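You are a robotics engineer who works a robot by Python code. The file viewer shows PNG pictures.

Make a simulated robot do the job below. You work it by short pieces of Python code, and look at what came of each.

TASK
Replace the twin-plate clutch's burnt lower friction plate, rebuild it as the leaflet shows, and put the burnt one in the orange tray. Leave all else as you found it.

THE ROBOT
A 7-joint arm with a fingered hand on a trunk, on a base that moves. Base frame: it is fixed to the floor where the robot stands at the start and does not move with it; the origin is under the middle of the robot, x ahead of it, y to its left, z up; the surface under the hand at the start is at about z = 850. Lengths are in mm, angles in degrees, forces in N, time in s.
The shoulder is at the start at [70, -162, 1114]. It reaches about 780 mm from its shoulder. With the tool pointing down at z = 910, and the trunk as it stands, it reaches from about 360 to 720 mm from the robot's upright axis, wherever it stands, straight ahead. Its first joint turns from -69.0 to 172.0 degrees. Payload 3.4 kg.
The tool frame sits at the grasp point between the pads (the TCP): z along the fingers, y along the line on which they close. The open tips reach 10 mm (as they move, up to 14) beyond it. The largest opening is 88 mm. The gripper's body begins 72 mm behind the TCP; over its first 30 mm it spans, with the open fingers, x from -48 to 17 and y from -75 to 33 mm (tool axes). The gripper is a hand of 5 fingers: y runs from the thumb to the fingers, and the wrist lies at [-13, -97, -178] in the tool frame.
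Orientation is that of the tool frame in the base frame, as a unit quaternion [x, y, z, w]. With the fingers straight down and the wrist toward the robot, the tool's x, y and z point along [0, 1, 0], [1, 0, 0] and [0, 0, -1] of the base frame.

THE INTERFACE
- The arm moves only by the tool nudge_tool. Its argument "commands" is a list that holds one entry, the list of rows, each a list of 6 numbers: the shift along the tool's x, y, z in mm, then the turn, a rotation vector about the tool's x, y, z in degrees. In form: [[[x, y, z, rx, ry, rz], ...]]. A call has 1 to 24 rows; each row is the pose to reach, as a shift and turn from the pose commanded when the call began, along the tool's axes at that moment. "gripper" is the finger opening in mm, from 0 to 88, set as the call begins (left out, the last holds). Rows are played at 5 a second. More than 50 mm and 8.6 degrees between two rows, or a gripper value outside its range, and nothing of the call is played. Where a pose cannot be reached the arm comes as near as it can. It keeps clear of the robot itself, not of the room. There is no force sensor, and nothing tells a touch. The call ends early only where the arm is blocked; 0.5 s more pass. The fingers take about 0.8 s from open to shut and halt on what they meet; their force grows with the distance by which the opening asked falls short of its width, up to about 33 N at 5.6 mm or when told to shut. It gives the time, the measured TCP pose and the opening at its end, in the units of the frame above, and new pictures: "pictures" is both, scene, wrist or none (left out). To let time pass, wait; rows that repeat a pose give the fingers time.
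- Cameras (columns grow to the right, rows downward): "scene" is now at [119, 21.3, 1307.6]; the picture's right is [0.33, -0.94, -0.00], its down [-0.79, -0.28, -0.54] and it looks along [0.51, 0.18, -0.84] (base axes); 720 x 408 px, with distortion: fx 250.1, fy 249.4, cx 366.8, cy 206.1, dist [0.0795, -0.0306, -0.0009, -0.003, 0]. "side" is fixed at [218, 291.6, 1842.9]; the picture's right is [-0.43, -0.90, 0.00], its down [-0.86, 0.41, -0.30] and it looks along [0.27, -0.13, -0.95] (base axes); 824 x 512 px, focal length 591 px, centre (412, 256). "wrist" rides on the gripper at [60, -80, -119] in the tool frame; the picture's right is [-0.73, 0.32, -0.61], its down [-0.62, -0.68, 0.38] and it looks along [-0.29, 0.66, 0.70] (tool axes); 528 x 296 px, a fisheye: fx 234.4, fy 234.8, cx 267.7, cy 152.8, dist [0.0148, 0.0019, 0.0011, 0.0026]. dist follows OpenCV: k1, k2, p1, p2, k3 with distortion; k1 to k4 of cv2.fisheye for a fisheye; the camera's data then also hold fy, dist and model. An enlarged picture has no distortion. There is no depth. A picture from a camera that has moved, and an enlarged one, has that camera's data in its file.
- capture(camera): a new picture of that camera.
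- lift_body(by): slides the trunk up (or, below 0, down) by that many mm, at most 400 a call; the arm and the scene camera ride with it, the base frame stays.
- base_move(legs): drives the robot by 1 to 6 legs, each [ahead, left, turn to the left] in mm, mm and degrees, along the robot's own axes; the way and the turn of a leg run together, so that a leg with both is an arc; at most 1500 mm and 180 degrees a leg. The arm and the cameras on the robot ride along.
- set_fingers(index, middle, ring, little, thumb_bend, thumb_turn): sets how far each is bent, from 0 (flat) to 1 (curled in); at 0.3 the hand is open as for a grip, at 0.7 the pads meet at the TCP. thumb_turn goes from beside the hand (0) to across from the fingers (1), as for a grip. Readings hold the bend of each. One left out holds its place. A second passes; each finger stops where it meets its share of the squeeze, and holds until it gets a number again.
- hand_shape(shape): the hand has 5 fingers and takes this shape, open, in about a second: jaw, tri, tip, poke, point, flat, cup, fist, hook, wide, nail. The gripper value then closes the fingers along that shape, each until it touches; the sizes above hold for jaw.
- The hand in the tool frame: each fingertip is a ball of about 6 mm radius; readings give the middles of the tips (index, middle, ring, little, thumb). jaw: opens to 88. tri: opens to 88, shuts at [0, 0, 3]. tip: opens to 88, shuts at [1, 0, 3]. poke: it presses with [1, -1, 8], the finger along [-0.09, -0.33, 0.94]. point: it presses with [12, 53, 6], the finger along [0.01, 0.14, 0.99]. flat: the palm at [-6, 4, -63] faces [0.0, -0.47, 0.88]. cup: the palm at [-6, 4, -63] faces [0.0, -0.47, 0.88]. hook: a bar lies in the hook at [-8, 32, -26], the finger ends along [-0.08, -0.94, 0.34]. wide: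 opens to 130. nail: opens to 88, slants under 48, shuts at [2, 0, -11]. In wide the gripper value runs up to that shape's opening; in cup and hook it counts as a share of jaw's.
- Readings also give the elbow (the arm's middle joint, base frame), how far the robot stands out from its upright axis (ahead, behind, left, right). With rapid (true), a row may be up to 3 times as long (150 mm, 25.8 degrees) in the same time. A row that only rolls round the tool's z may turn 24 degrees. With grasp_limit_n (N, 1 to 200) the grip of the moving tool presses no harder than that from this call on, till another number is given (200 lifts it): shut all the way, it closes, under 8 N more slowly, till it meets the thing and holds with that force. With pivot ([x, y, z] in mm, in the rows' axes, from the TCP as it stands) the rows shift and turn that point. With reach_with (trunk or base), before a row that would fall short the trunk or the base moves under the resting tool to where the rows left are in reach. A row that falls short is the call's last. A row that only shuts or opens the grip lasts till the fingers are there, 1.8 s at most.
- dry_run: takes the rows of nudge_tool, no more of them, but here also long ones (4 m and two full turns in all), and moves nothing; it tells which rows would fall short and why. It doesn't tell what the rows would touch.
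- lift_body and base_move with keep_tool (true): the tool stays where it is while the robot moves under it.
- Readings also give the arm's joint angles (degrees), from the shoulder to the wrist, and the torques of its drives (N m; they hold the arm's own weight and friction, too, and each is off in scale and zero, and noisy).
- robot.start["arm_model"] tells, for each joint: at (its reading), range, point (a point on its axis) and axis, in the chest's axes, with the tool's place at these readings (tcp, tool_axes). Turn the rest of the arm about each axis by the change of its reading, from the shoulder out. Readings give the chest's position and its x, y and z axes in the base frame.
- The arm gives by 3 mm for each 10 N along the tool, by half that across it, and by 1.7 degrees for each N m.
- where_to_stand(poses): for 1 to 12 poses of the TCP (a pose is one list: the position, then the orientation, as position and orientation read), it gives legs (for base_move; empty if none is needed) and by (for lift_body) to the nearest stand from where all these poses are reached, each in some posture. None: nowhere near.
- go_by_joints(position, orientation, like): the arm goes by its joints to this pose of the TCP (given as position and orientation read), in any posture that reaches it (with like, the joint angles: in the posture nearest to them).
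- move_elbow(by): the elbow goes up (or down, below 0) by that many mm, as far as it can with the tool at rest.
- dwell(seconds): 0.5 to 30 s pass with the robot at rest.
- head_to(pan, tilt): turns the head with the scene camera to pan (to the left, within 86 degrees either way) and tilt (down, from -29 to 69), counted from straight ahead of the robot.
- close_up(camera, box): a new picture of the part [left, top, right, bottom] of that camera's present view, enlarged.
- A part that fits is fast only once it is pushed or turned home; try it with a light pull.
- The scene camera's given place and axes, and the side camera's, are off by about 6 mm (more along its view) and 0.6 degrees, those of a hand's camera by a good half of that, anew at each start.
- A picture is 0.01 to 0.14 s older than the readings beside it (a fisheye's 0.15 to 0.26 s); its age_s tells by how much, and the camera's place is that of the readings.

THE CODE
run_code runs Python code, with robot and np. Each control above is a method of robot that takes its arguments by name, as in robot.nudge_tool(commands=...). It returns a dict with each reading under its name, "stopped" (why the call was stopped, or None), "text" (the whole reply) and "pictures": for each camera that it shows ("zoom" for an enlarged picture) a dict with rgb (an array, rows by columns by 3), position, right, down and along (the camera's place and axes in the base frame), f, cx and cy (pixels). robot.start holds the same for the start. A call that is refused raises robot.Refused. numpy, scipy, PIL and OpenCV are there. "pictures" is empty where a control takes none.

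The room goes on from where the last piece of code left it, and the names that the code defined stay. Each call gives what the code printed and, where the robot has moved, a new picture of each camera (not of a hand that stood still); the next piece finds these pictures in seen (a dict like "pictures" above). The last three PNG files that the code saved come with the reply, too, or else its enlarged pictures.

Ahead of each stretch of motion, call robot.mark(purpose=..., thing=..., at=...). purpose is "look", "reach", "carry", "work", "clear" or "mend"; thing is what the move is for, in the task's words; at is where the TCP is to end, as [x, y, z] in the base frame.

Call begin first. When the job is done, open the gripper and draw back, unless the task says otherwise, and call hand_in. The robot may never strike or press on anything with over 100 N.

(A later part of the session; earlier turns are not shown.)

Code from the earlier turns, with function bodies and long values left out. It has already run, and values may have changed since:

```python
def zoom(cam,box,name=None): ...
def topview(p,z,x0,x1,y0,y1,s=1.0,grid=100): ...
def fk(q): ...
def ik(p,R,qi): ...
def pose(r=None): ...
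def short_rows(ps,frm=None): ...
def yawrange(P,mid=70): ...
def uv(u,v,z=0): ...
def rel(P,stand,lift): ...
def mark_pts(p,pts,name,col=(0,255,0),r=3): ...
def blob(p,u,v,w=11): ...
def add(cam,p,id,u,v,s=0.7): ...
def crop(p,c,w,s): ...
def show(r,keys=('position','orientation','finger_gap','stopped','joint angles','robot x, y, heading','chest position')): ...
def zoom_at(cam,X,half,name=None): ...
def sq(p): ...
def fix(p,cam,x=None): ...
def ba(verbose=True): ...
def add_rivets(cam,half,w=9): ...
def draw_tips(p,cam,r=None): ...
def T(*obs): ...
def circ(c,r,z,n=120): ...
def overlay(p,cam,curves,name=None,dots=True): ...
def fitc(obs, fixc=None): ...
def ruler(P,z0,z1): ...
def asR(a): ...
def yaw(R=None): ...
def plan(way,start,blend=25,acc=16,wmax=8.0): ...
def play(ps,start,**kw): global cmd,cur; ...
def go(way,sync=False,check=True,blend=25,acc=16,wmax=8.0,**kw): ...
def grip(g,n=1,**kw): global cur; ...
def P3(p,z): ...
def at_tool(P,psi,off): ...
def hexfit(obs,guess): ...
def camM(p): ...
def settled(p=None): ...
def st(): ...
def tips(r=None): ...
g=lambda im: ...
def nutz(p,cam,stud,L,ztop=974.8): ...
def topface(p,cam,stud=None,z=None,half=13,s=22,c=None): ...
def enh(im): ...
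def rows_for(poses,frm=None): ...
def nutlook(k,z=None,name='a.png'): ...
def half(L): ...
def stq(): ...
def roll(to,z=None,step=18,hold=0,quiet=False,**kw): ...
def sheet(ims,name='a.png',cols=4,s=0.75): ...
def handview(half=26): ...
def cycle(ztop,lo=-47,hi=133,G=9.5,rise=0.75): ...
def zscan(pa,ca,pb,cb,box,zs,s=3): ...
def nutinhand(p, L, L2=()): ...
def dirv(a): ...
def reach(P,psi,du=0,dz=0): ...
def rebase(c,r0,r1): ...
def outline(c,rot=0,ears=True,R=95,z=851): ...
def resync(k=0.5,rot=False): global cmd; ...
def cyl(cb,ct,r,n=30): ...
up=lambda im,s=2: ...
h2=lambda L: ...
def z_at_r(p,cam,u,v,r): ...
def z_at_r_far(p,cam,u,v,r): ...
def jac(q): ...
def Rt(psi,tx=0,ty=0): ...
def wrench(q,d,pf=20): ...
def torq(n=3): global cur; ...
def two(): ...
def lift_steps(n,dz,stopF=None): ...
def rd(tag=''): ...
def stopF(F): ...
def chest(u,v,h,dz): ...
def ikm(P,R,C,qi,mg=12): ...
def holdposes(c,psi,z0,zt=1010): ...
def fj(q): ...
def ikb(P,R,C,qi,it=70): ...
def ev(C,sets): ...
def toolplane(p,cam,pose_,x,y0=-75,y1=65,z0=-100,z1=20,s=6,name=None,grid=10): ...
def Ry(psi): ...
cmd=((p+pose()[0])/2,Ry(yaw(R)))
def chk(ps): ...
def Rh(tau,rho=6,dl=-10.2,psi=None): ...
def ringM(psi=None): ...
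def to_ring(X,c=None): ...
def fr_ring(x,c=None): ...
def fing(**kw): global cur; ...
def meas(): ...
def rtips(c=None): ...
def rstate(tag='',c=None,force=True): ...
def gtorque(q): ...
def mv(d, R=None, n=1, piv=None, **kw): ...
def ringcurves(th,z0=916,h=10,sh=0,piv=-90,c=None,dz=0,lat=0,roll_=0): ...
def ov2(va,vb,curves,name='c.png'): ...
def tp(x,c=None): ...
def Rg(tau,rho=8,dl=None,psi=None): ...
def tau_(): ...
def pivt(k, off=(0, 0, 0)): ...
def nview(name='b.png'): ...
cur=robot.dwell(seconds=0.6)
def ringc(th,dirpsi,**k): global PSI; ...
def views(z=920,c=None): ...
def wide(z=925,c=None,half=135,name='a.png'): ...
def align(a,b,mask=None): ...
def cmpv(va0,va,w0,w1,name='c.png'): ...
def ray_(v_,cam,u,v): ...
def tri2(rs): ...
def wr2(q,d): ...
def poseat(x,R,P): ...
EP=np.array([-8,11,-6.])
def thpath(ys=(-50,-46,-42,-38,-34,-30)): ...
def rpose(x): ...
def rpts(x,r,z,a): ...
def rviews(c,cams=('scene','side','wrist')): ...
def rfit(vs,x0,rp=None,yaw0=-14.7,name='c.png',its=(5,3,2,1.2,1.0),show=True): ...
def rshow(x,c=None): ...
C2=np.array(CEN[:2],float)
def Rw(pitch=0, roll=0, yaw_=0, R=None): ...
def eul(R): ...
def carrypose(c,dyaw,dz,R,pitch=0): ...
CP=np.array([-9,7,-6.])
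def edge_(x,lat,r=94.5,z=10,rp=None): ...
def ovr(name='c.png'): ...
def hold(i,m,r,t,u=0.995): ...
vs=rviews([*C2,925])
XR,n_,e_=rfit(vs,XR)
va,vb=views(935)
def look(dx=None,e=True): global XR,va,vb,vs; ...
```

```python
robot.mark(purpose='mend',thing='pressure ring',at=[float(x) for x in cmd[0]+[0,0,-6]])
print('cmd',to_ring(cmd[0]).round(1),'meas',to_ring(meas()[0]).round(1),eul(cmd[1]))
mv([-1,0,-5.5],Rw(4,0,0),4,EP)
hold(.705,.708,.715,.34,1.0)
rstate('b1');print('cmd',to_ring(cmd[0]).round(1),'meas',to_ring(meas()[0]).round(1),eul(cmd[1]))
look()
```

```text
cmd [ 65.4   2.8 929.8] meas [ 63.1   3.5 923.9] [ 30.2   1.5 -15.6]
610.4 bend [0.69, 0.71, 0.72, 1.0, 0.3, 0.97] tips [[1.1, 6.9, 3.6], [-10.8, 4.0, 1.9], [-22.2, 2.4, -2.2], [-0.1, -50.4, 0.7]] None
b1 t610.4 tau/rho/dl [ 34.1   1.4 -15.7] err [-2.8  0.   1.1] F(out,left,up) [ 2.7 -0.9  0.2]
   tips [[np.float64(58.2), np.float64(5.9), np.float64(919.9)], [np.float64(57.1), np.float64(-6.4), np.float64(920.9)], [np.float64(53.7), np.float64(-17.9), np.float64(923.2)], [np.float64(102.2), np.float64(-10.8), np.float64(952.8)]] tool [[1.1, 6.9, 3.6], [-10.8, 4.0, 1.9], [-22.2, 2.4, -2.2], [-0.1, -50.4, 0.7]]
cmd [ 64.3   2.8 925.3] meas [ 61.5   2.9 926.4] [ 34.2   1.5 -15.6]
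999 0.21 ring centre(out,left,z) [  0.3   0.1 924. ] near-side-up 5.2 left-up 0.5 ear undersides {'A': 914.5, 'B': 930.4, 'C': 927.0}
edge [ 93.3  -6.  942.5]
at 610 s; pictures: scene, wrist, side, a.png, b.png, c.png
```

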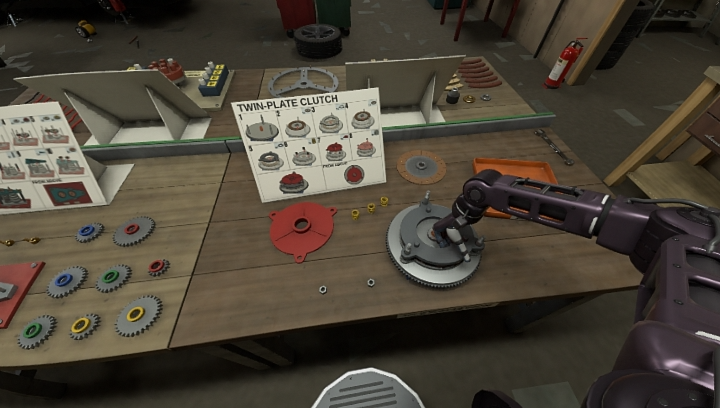

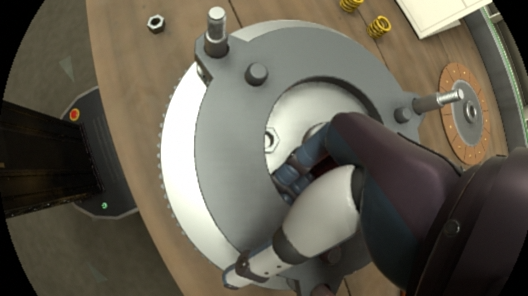

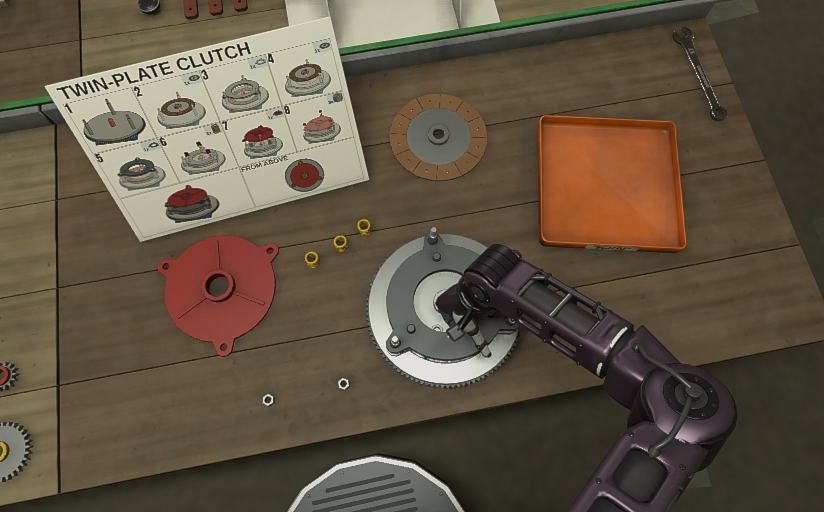

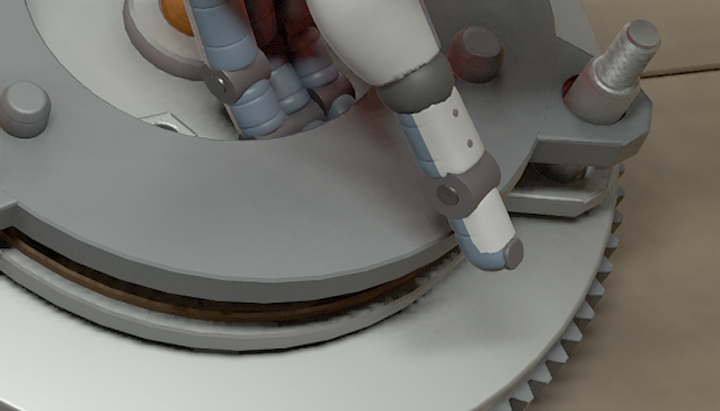

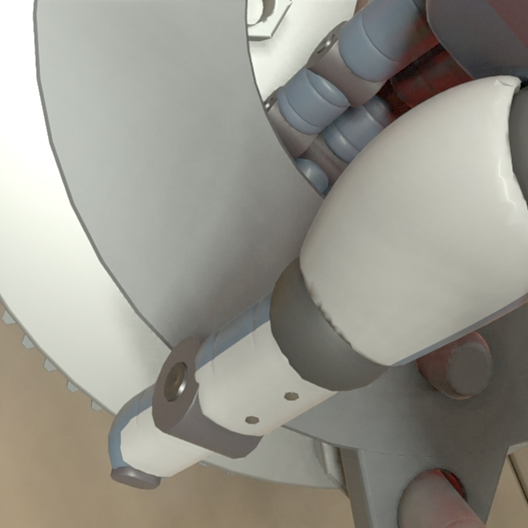

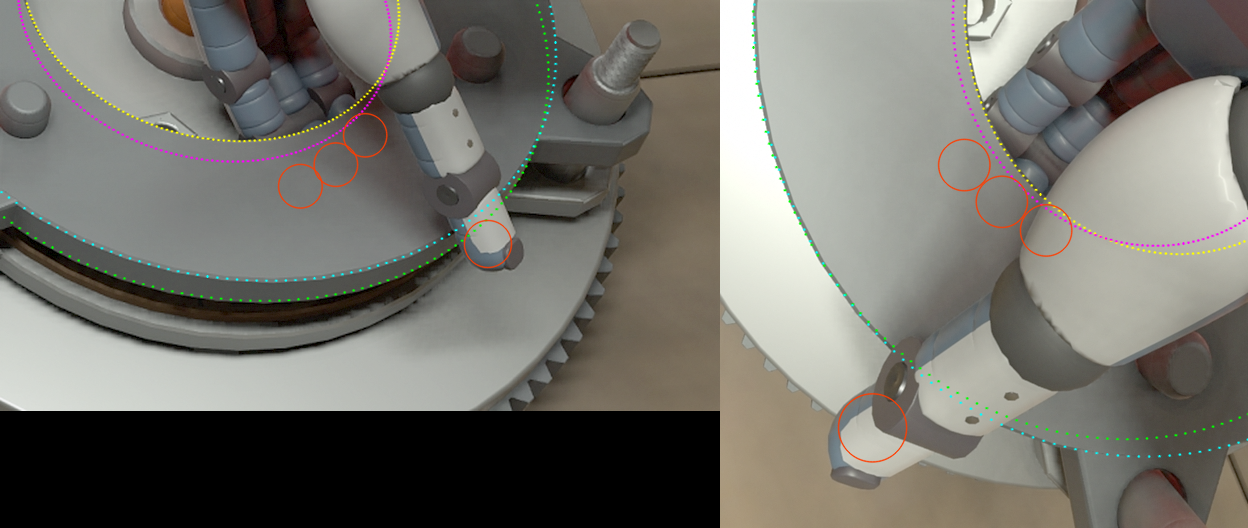

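```python
mv([-7,1,0.5],Rw(2,0,-2),4,CP)
rstate('b2');print('cmd',to_ring(cmd[0]).round(1),'meas',to_ring(meas()[0]).round(1),eul(cmd[1]))
def thpath(ys=(-46,-42,-38,-34,-30,-26),x=0.5):
    pm,Rm=meas();zs=np.interp(ys,[-58.8,-50,-42,-30],[-1.9,1,2.3,3.2])
    return np.array([pm+Rm@[x,y,z] for y,z in zip(ys,zs)])
look();print(to_ring(thpath()).round(1))
```

```text
b2 t611.7 tau/rho/dl [ 35.5   2.4 -14.1] err [ 3.9 -0.9  0.6] F(out,left,up) [-9.2  1.1 -1.7]
   tips [[np.float64(57.6), np.float64(6.2), np.float64(920.2)], [np.float64(56.9), np.float64(-6.1), np.float64(921.1)], [np.float64(53.4), np.float64(-15.8), np.float64(922.0)], [np.float64(101.3), np.float64(-9.0), np.float64(954.1)]] tool [[1.1, 6.9, 3.6], [-10.8, 4.0, 1.9], [-20.6, 3.9, -1.2], [-0.1, -50.4, 0.7]]
cmd [ 57.    4.2 926.2] meas [ 60.8   3.3 926.8] [ 36.1   2.7 -14. ]
1007 0.24 ring centre(out,left,z) [  0.1   0.1 924. ] near-side-up 4.6 left-up 0.9 ear undersides {'A': 915.4, 'B': 929.1, 'C': 927.5}
edge [ 93.3  -6.1 941.4]
[[ 98.5  -7.3 951. ]
 [ 95.7  -6.3 948.3]
 [ 92.7  -5.4 945.8]
 [ 89.7  -4.4 943.4]
 [ 86.7  -3.4 940.9]
 [ 83.5  -2.4 938.7]]
at 612 s; pictures: scene, wrist, side, a.png, b.png, c.png
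```

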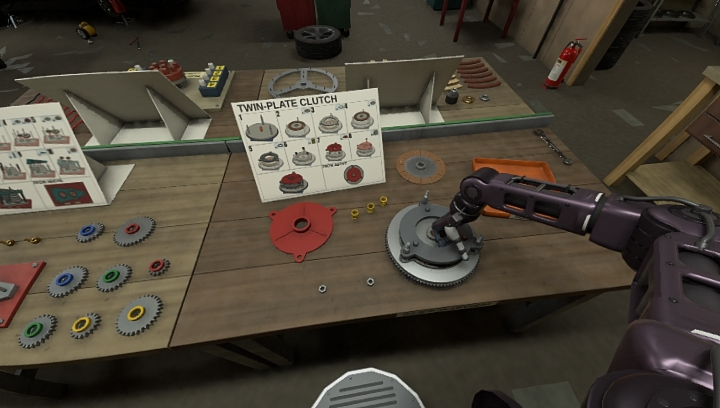

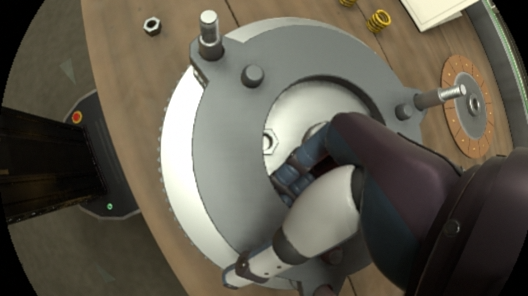

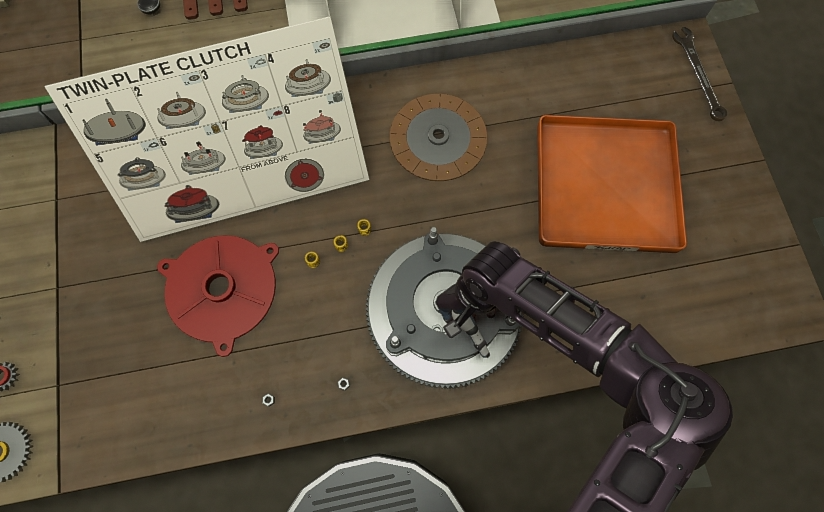

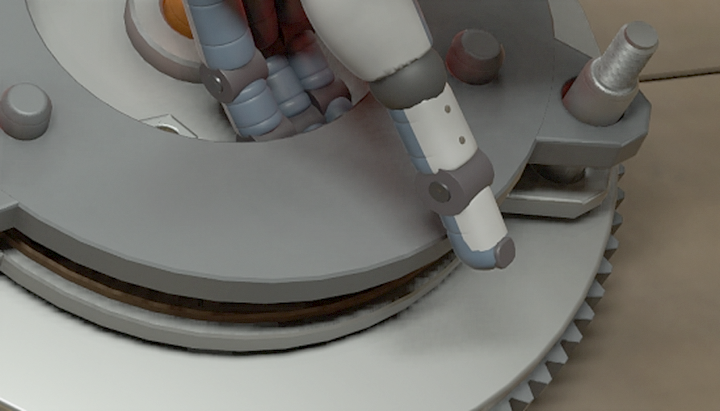

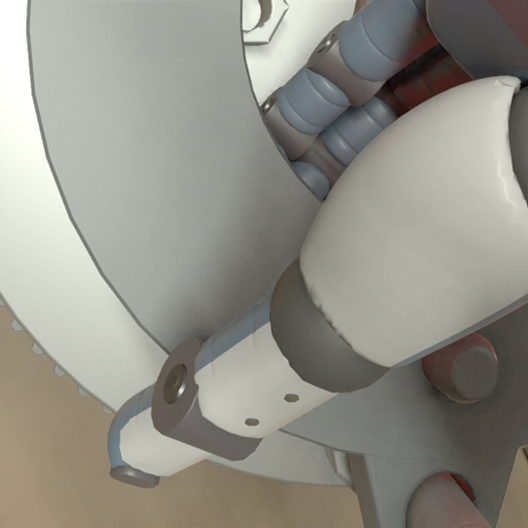

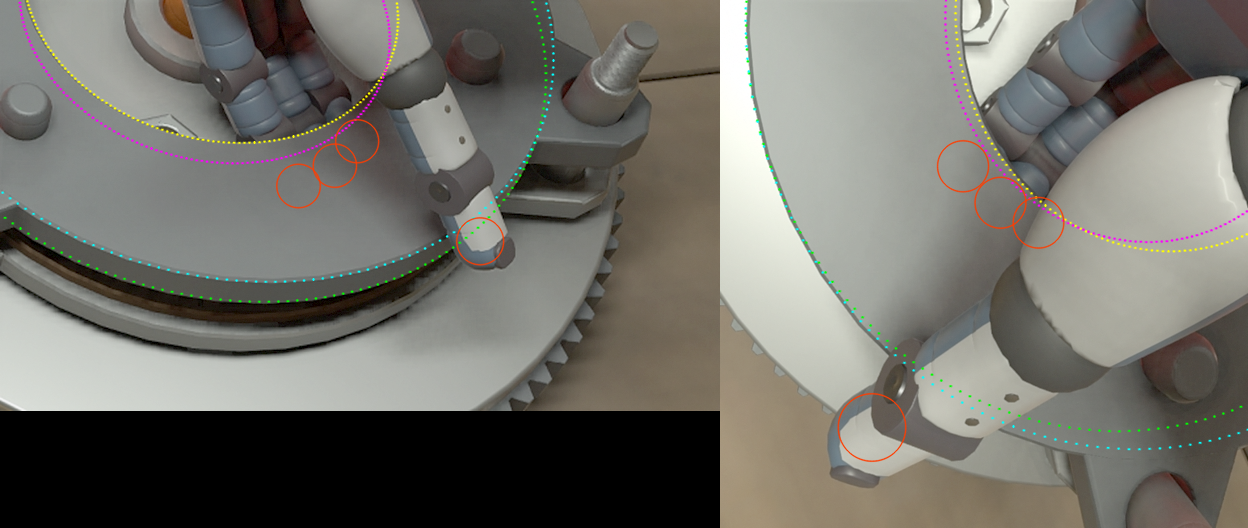

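```python
mv([0,0,3.5],None,2)
rstate('b3');print('cmd',to_ring(cmd[0]).round(1),'meas',to_ring(meas()[0]).round(1),eul(cmd[1]))
look();print(to_ring(thpath()).round(1))
```

```text
b3 t612.7 tau/rho/dl [ 35.8   2.4 -13.9] err [ 2.1  0.1 -0.9] F(out,left,up) [-5.7 -0.4  3.1]
   tips [[np.float64(55.1), np.float64(8.4), np.float64(921.5)], [np.float64(54.5), np.float64(-6.2), np.float64(922.2)], [np.float64(52.2), np.float64(-16.0), np.float64(923.9)], [np.float64(99.8), np.float64(-8.3), np.float64(957.2)]] tool [[2.0, 8.2, 3.7], [-12.2, 4.7, 2.2], [-21.8, 3.2, -1.0], [-0.4, -51.3, 0.2]]
cmd [ 57.    4.2 929.7] meas [ 59.1   4.4 928.7] [ 36.1   2.7 -14. ]
1024 0.26 ring centre(out,left,z) [  0.4   0.3 925.1] near-side-up 5.2 left-up 0.1 ear undersides {'A': 915.9, 'B': 931.9, 'C': 927.5}
edge [ 93.5  -5.8 943.5]
[[ 96.6  -6.1 953.2]
 [ 93.8  -5.1 950.5]
 [ 90.8  -4.2 948. ]
 [ 87.8  -3.2 945.5]
 [ 84.8  -2.2 943. ]
 [ 81.6  -1.3 940.8]]
at 613 s; pictures: scene, wrist, side, a.png, b.png, c.png
```

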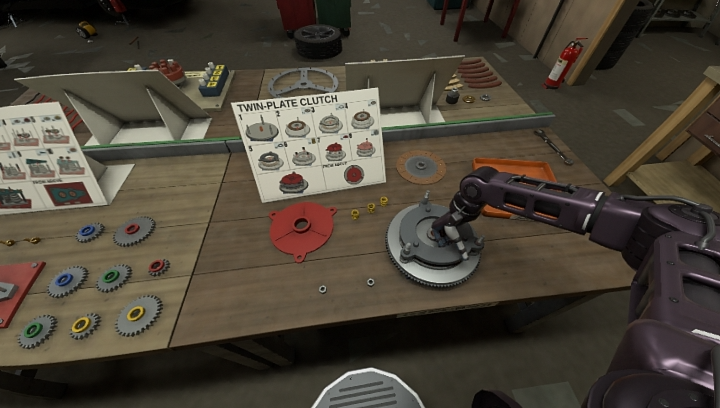

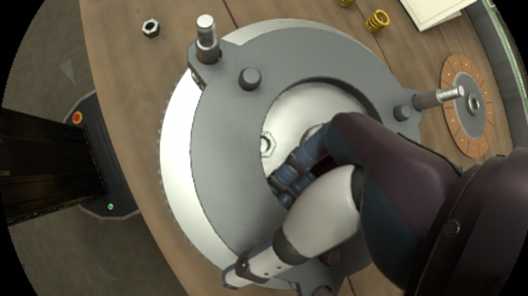

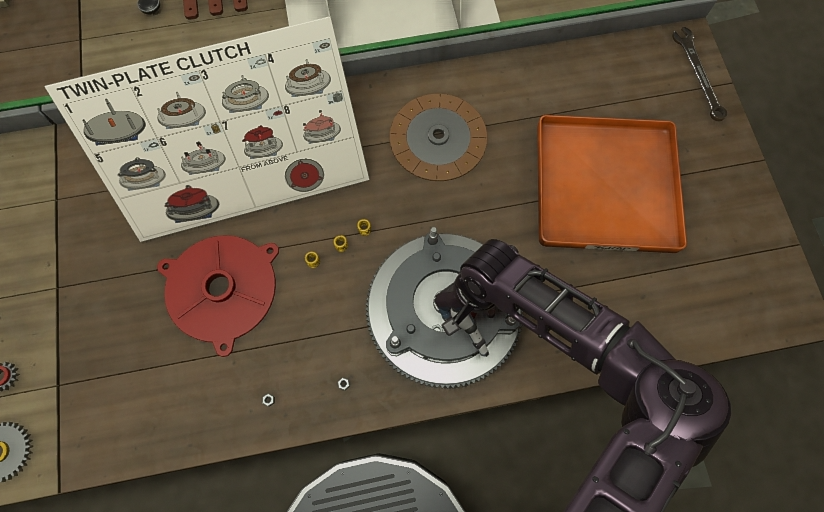

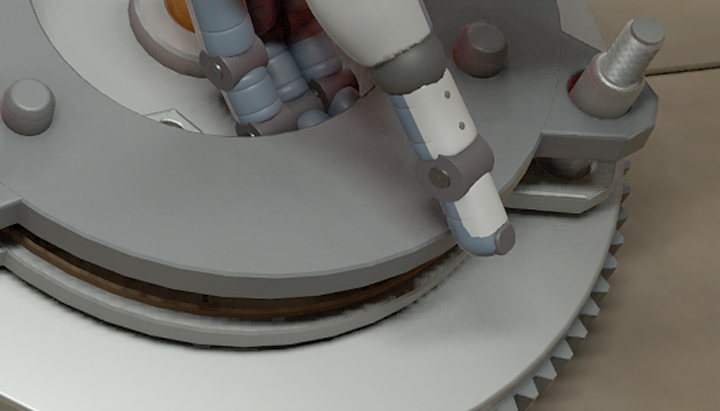

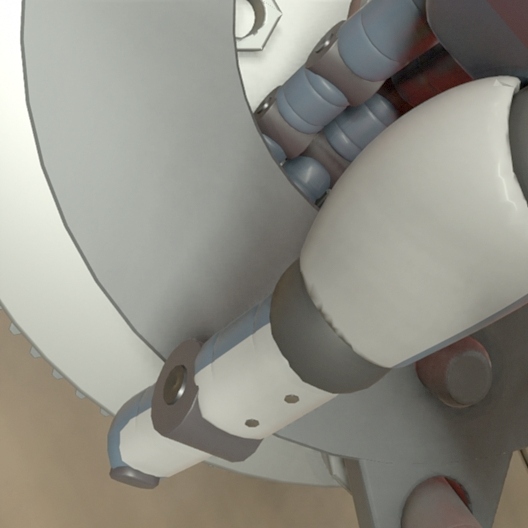

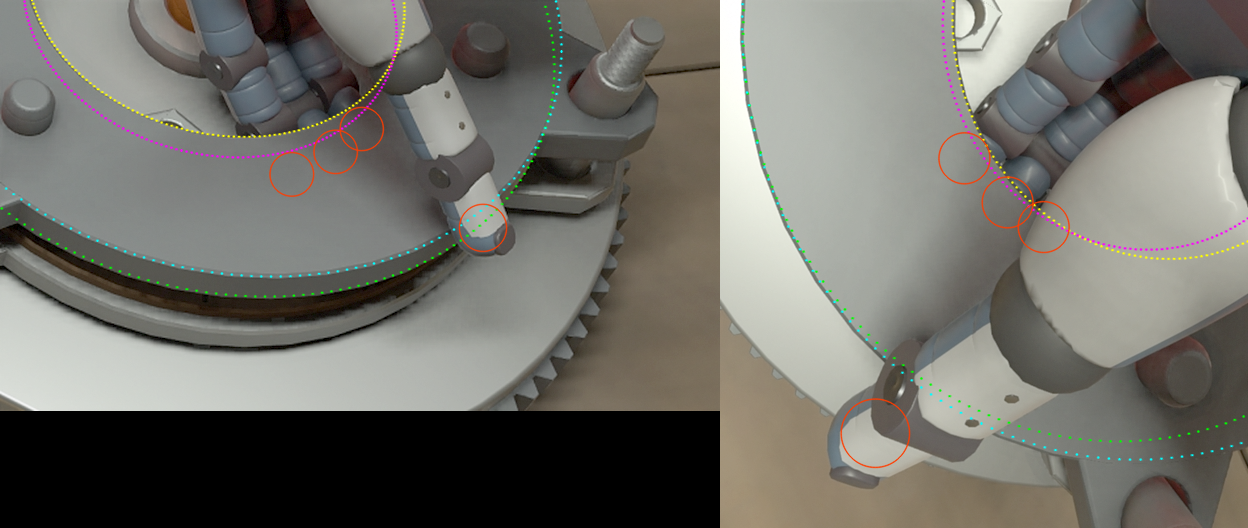

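```python
robot.mark(purpose='reach',thing='pressure ring',at=[float(x) for x in cmd[0]])
mv([3.5,0,-2],None,2)
hold(.75,.75,.76,.62,1.0)
rstate('b4');print('cmd',to_ring(cmd[0]).round(1),'meas',to_ring(meas()[0]).round(1),eul(cmd[1]))
look()
```

```text
614.7 bend [0.66, 0.71, 0.71, 1.0, 0.34, 1.0] tips [[11.1, 7.8, 3.3], [-6.8, 2.6, 2.7], [-23.3, 4.9, -1.3], [1.0, -32.9, 3.7]] None
b4 t614.7 tau/rho/dl [ 36.9   2.4 -13.1] err [-1.3 -3.2 -2. ] F(out,left,up) [-0.3  5.8  8.1]
   tips [[np.float64(56.8), np.float64(13.8), np.float64(920.4)], [np.float64(57.7), np.float64(-4.9), np.float64(920.9)], [np.float64(50.9), np.float64(-20.6), np.float64(919.9)], [np.float64(87.4), np.float64(-5.3), np.float64(941.9)]] tool [[11.1, 7.8, 3.3], [-6.8, 2.6, 2.7], [-23.3, 4.9, -1.3], [1.0, -32.9, 3.7]]
cmd [ 60.5   4.2 927.7] meas [ 59.2   1.  925.7] [ 36.1   2.7 -14. ]
1060 0.26 ring centre(out,left,z) [  0.3   1.2 925.1] near-side-up 3.6 left-up 3.4 ear undersides {'A': 917.0, 'B': 925.6, 'C': 932.7}
edge [ 93.8  -5.6 940.5]
at 615 s; pictures: scene, wrist, side, a.png, b.png, c.png
```

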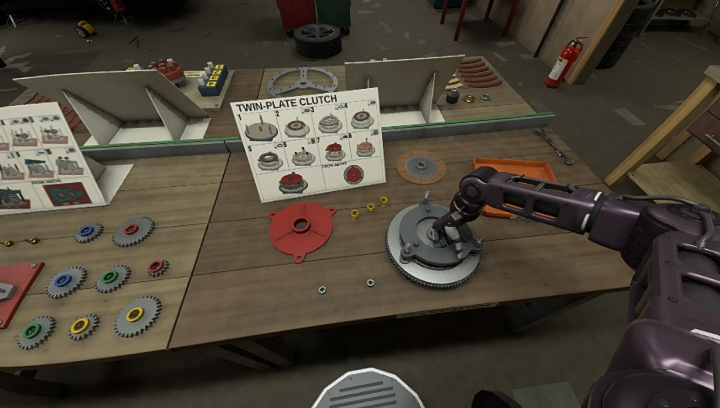

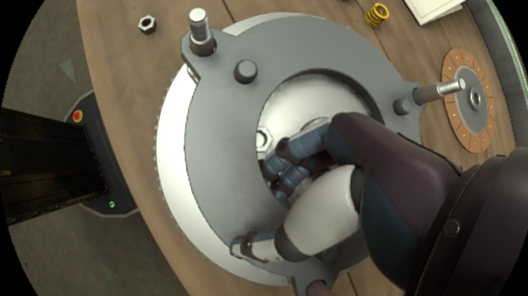

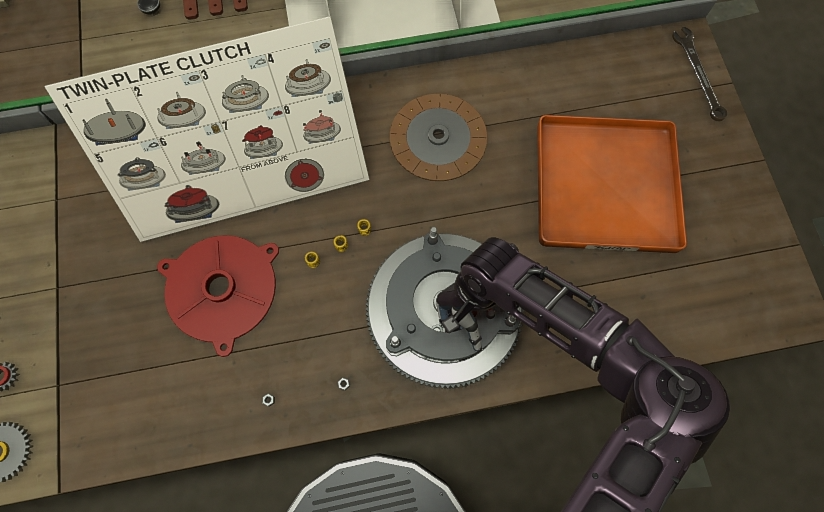

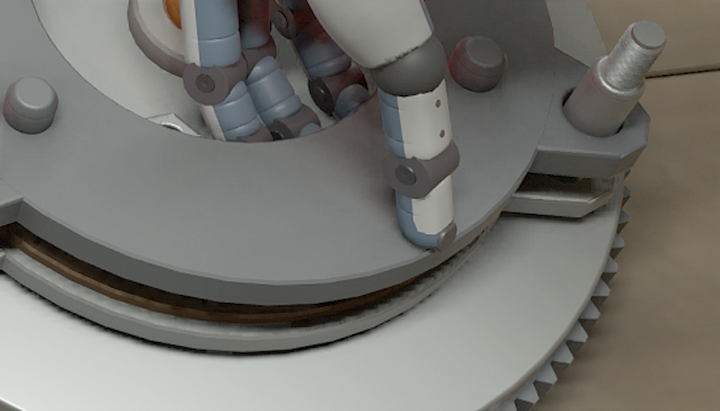

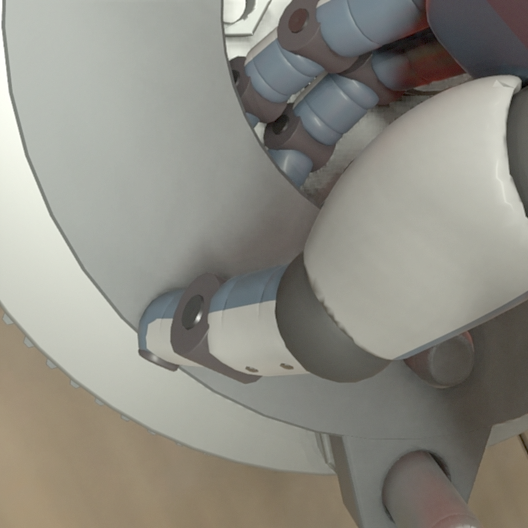

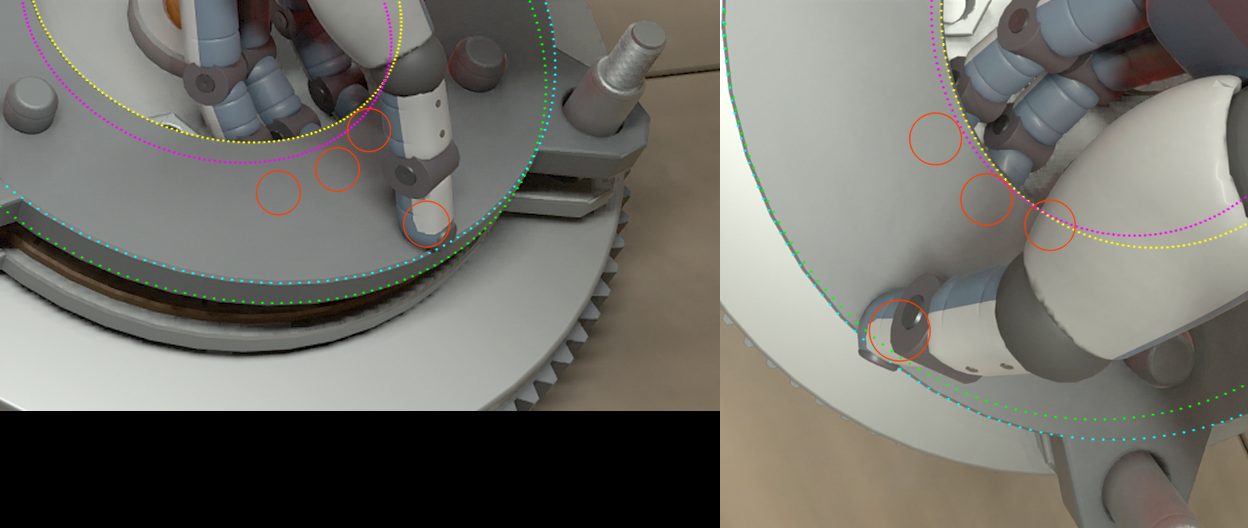

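```python
robot.mark(purpose='carry',thing='pressure ring',at=[float(x) for x in cmd[0]+[0,0,10]])
mv([1,-2,4],Rw(-6,-2.5,0),4,EP)
rstate('b5');look([0,0,1,1,-1])
```

```text
b5 t616.0 tau/rho/dl [ 33.1   0.4 -12.1] err [-2.8 -1.5 -4.4] F(out,left,up) [ 0.4  0.1 11.6]
   tips [[np.float64(56.2), np.float64(13.3), np.float64(920.0)], [np.float64(56.2), np.float64(-4.8), np.float64(921.3)], [np.float64(49.4), np.float64(-22.9), np.float64(918.7)], [np.float64(88.4), np.float64(-7.4), np.float64(939.8)]] tool [[11.1, 7.8, 3.3], [-6.4, 3.4, 2.1], [-25.6, 6.5, 0.4], [-1.2, -33.5, 4.2]]
1018 0.25 ring centre(out,left,z) [ -0.    1.  924.8] near-side-up 2.5 left-up 4.4 ear undersides {'A': 918.1, 'B': 922.7, 'C': 933.7}
edge [ 93.7  -5.9 938.4]
at 616 s; pictures: scene, wrist, side, a.png, b.png, c.png
```

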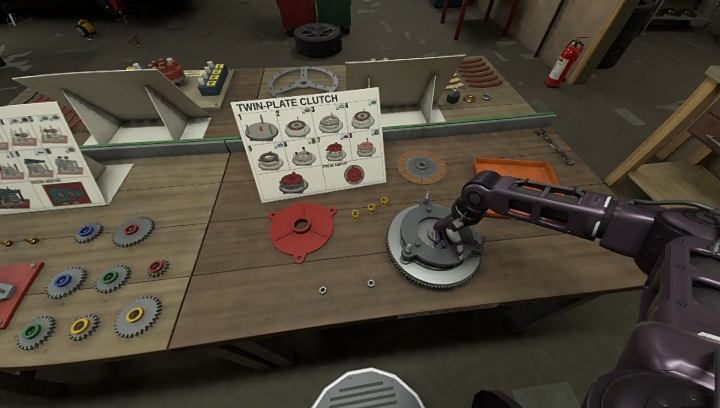

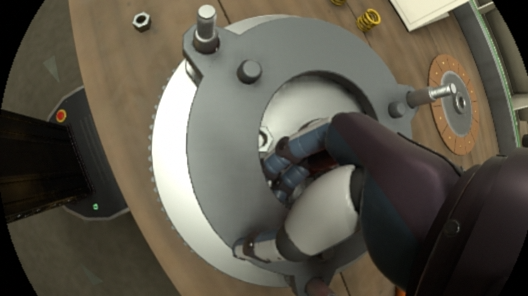

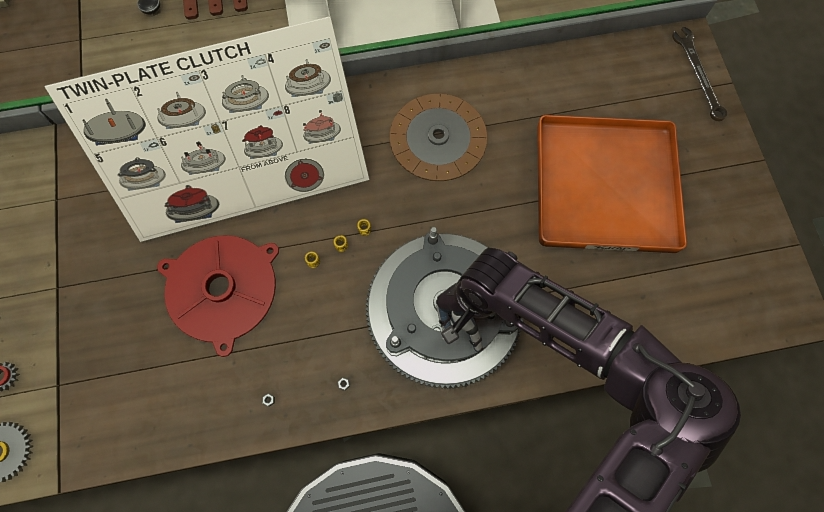

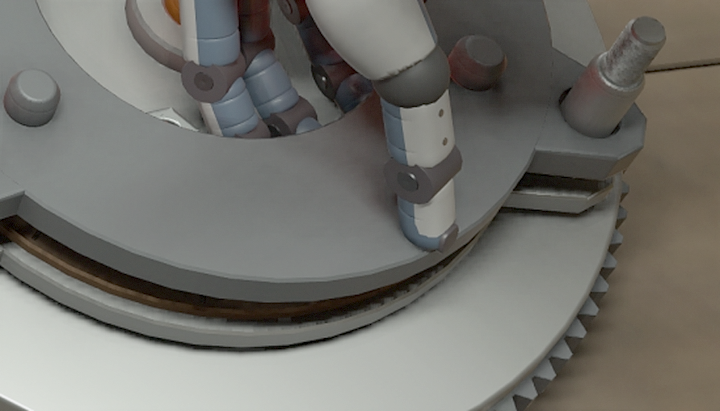

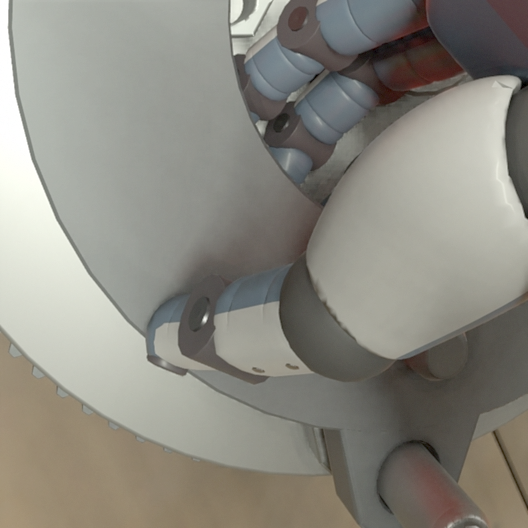

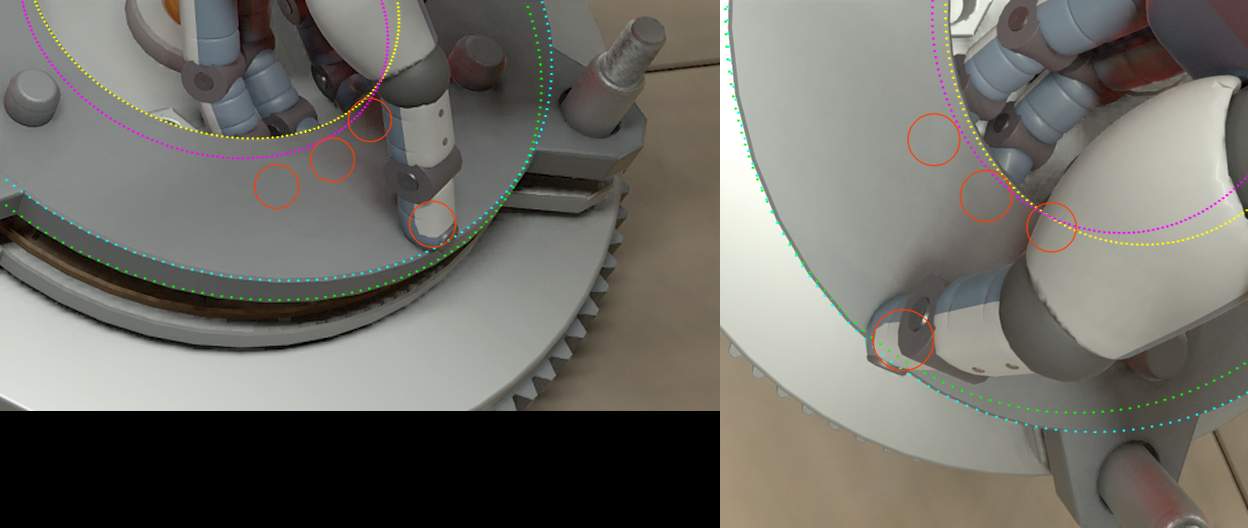

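```python
mv([0,0,4],Rw(0,-6,0),4,np.array([-8,8,-5.]))
rstate('b6');look([0,0,2,0,-2])
```

```text
b6 t617.2 tau/rho/dl [32.9 -4.3 -9.1] err [-1.3 -0.5 -6.9] F(out,left,up) [ 1.7 -1.  18.8]
   tips [[np.float64(58.2), np.float64(14.7), np.float64(919.7)], [np.float64(57.5), np.float64(-4.3), np.float64(921.0)], [np.float64(48.7), np.float64(-23.3), np.float64(920.2)], [np.float64(89.1), np.float64(-5.7), np.float64(940.4)]] tool [[12.2, 7.6, 3.5], [-6.6, 4.4, 3.5], [-26.9, 9.1, 0.8], [-2.1, -32.4, 4.4]]
1068 0.31 ring centre(out,left,z) [  0.6   0.9 926.2] near-side-up 2.2 left-up 4.0 ear undersides {'A': 920.2, 'B': 924.1, 'C': 934.3}
edge [ 94.4  -5.9 939.3]
at 617 s; pictures: scene, wrist, side, a.png, b.png, c.png
```

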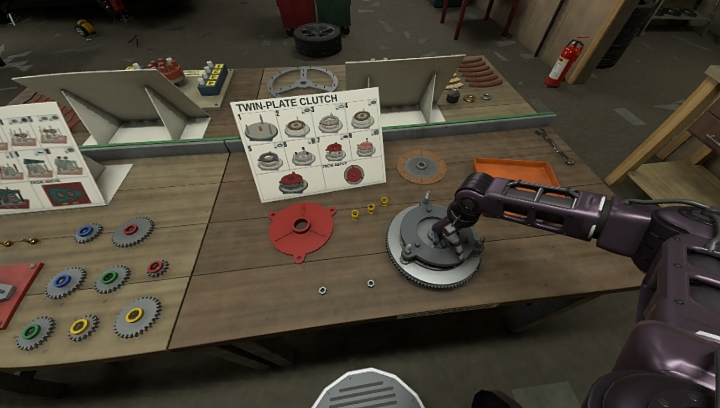

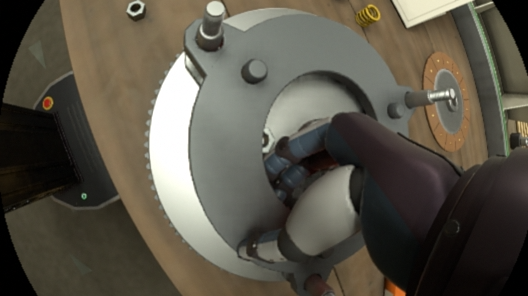

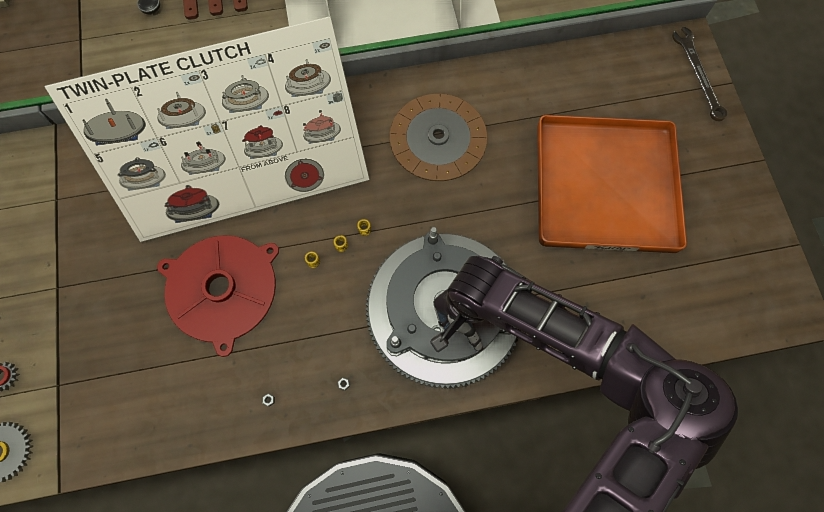

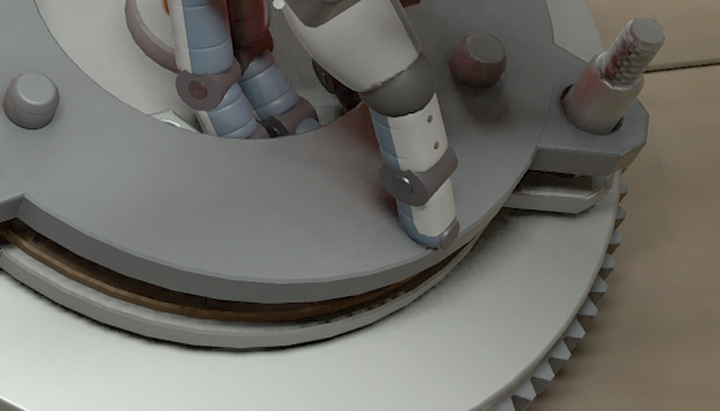

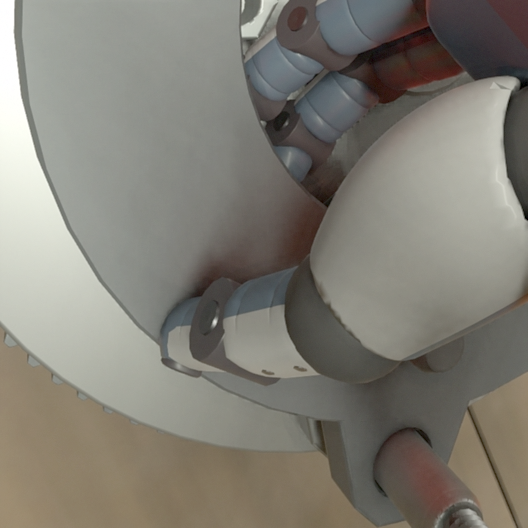

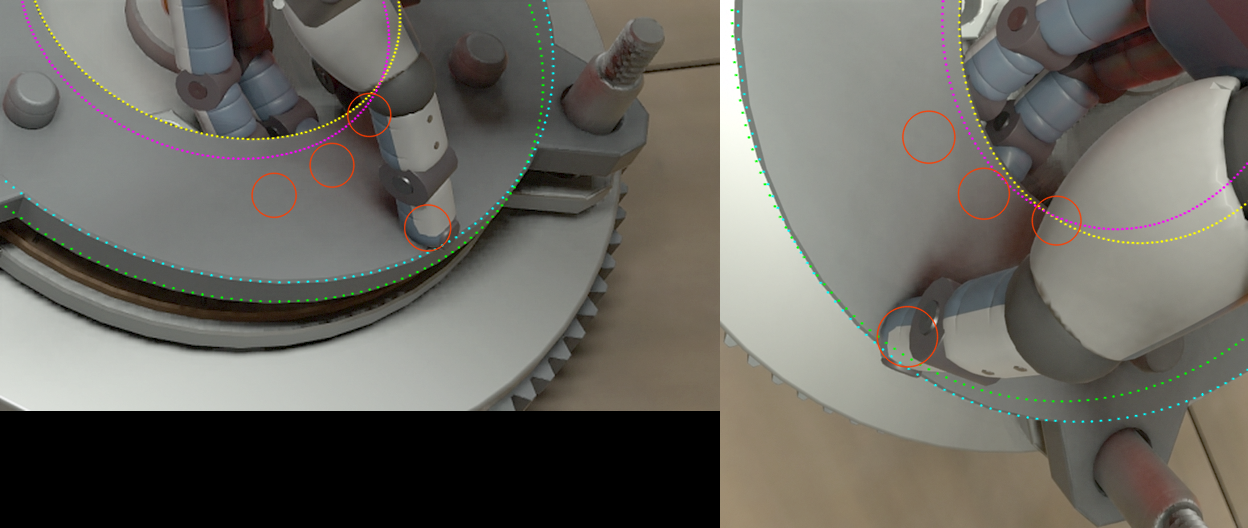

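```python
mv([0,0.5,2],Rw(-1,-4.5,0),3,np.array([-8,8,-5.]))
rstate('b7');look([0,0,1,0,-1.5])
```

```text
b7 t618.0 tau/rho/dl [31.9 -7.9 -7. ] err [-0.8 -1.4 -6.4] F(out,left,up) [ 1.2 -0.3 16.9]
   tips [[np.float64(58.1), np.float64(13.2), np.float64(920.9)], [np.float64(57.9), np.float64(-5.1), np.float64(923.3)], [np.float64(49.1), np.float64(-25.6), np.float64(923.1)], [np.float64(88.6), np.float64(-7.0), np.float64(941.8)]] tool [[11.5, 7.8, 3.1], [-6.6, 4.4, 3.5], [-28.3, 9.4, 1.8], [-4.1, -31.4, 4.3]]
1026 0.29 ring centre(out,left,z) [  0.6   0.4 928.5] near-side-up 1.1 left-up 1.8 ear undersides {'A': 925.6, 'B': 927.9, 'C': 932.1}
edge [ 94.7  -5.9 940.2]
at 618 s; pictures: scene, wrist, side, a.png, b.png, c.png
```

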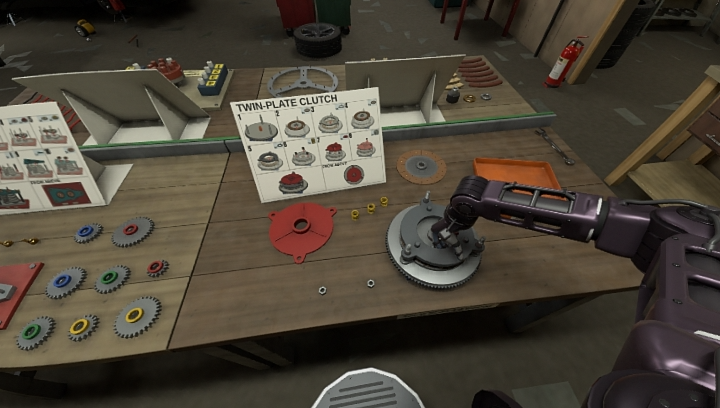

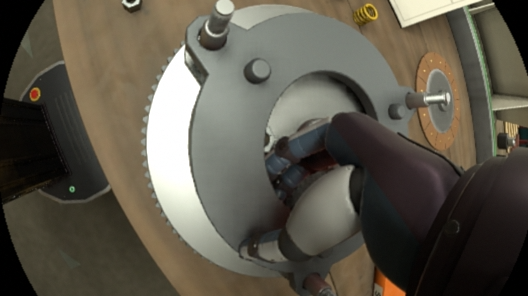

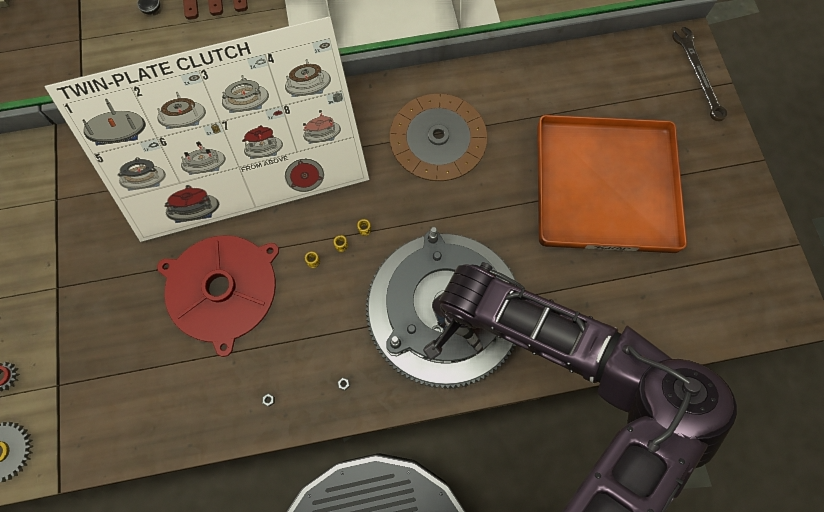

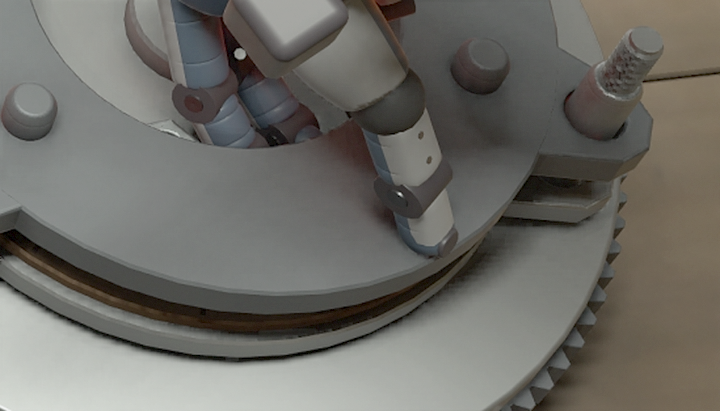

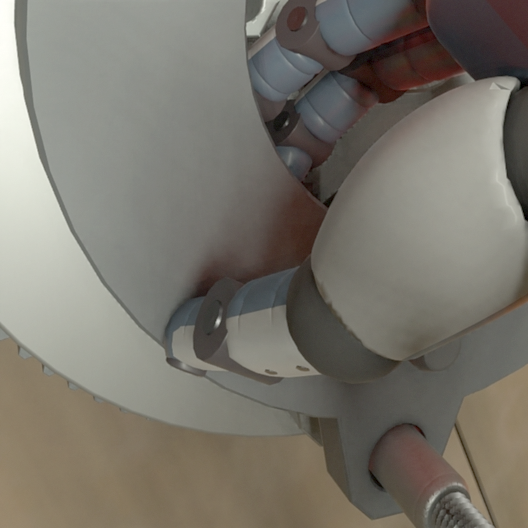

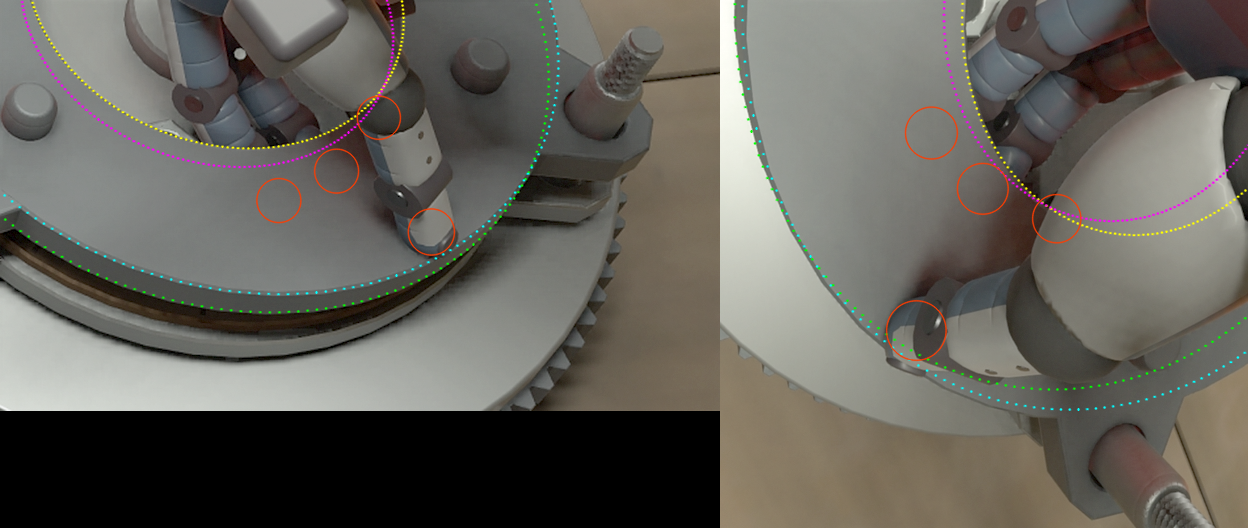

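```python
robot.mark(purpose='carry',thing='pressure ring',at=[float(x) for x in cmd[0]+[0,0,72]])
GP=np.array([-8,8,-5.])
mv([0,0,8],Rw(-1.8,-2,0),4,GP)
rstate('c1');look([0,0,10,1.5,-1.5])
```

```text
c1 t619.2 tau/rho/dl [30.4 -9.9 -5.8] err [-0.9 -1.4 -6.6] F(out,left,up) [ 0.8 -0.2 20.2]
   tips [[np.float64(57.4), np.float64(13.9), np.float64(927.5)], [np.float64(57.6), np.float64(-5.4), np.float64(930.9)], [np.float64(48.7), np.float64(-25.9), np.float64(931.9)], [np.float64(88.8), np.float64(-6.6), np.float64(948.6)]] tool [[12.6, 8.3, 3.0], [-6.6, 4.4, 3.5], [-28.3, 9.4, 1.8], [-4.1, -31.4, 4.3]]
1012 0.26 ring centre(out,left,z) [  0.3  -0.  935.6] near-side-up -0.0 left-up -2.7 ear undersides {'A': 937.1, 'B': 938.9, 'C': 930.8}
edge [ 94.6  -5.6 945.8]
at 619 s; pictures: scene, wrist, side, a.png, b.png, c.png
```

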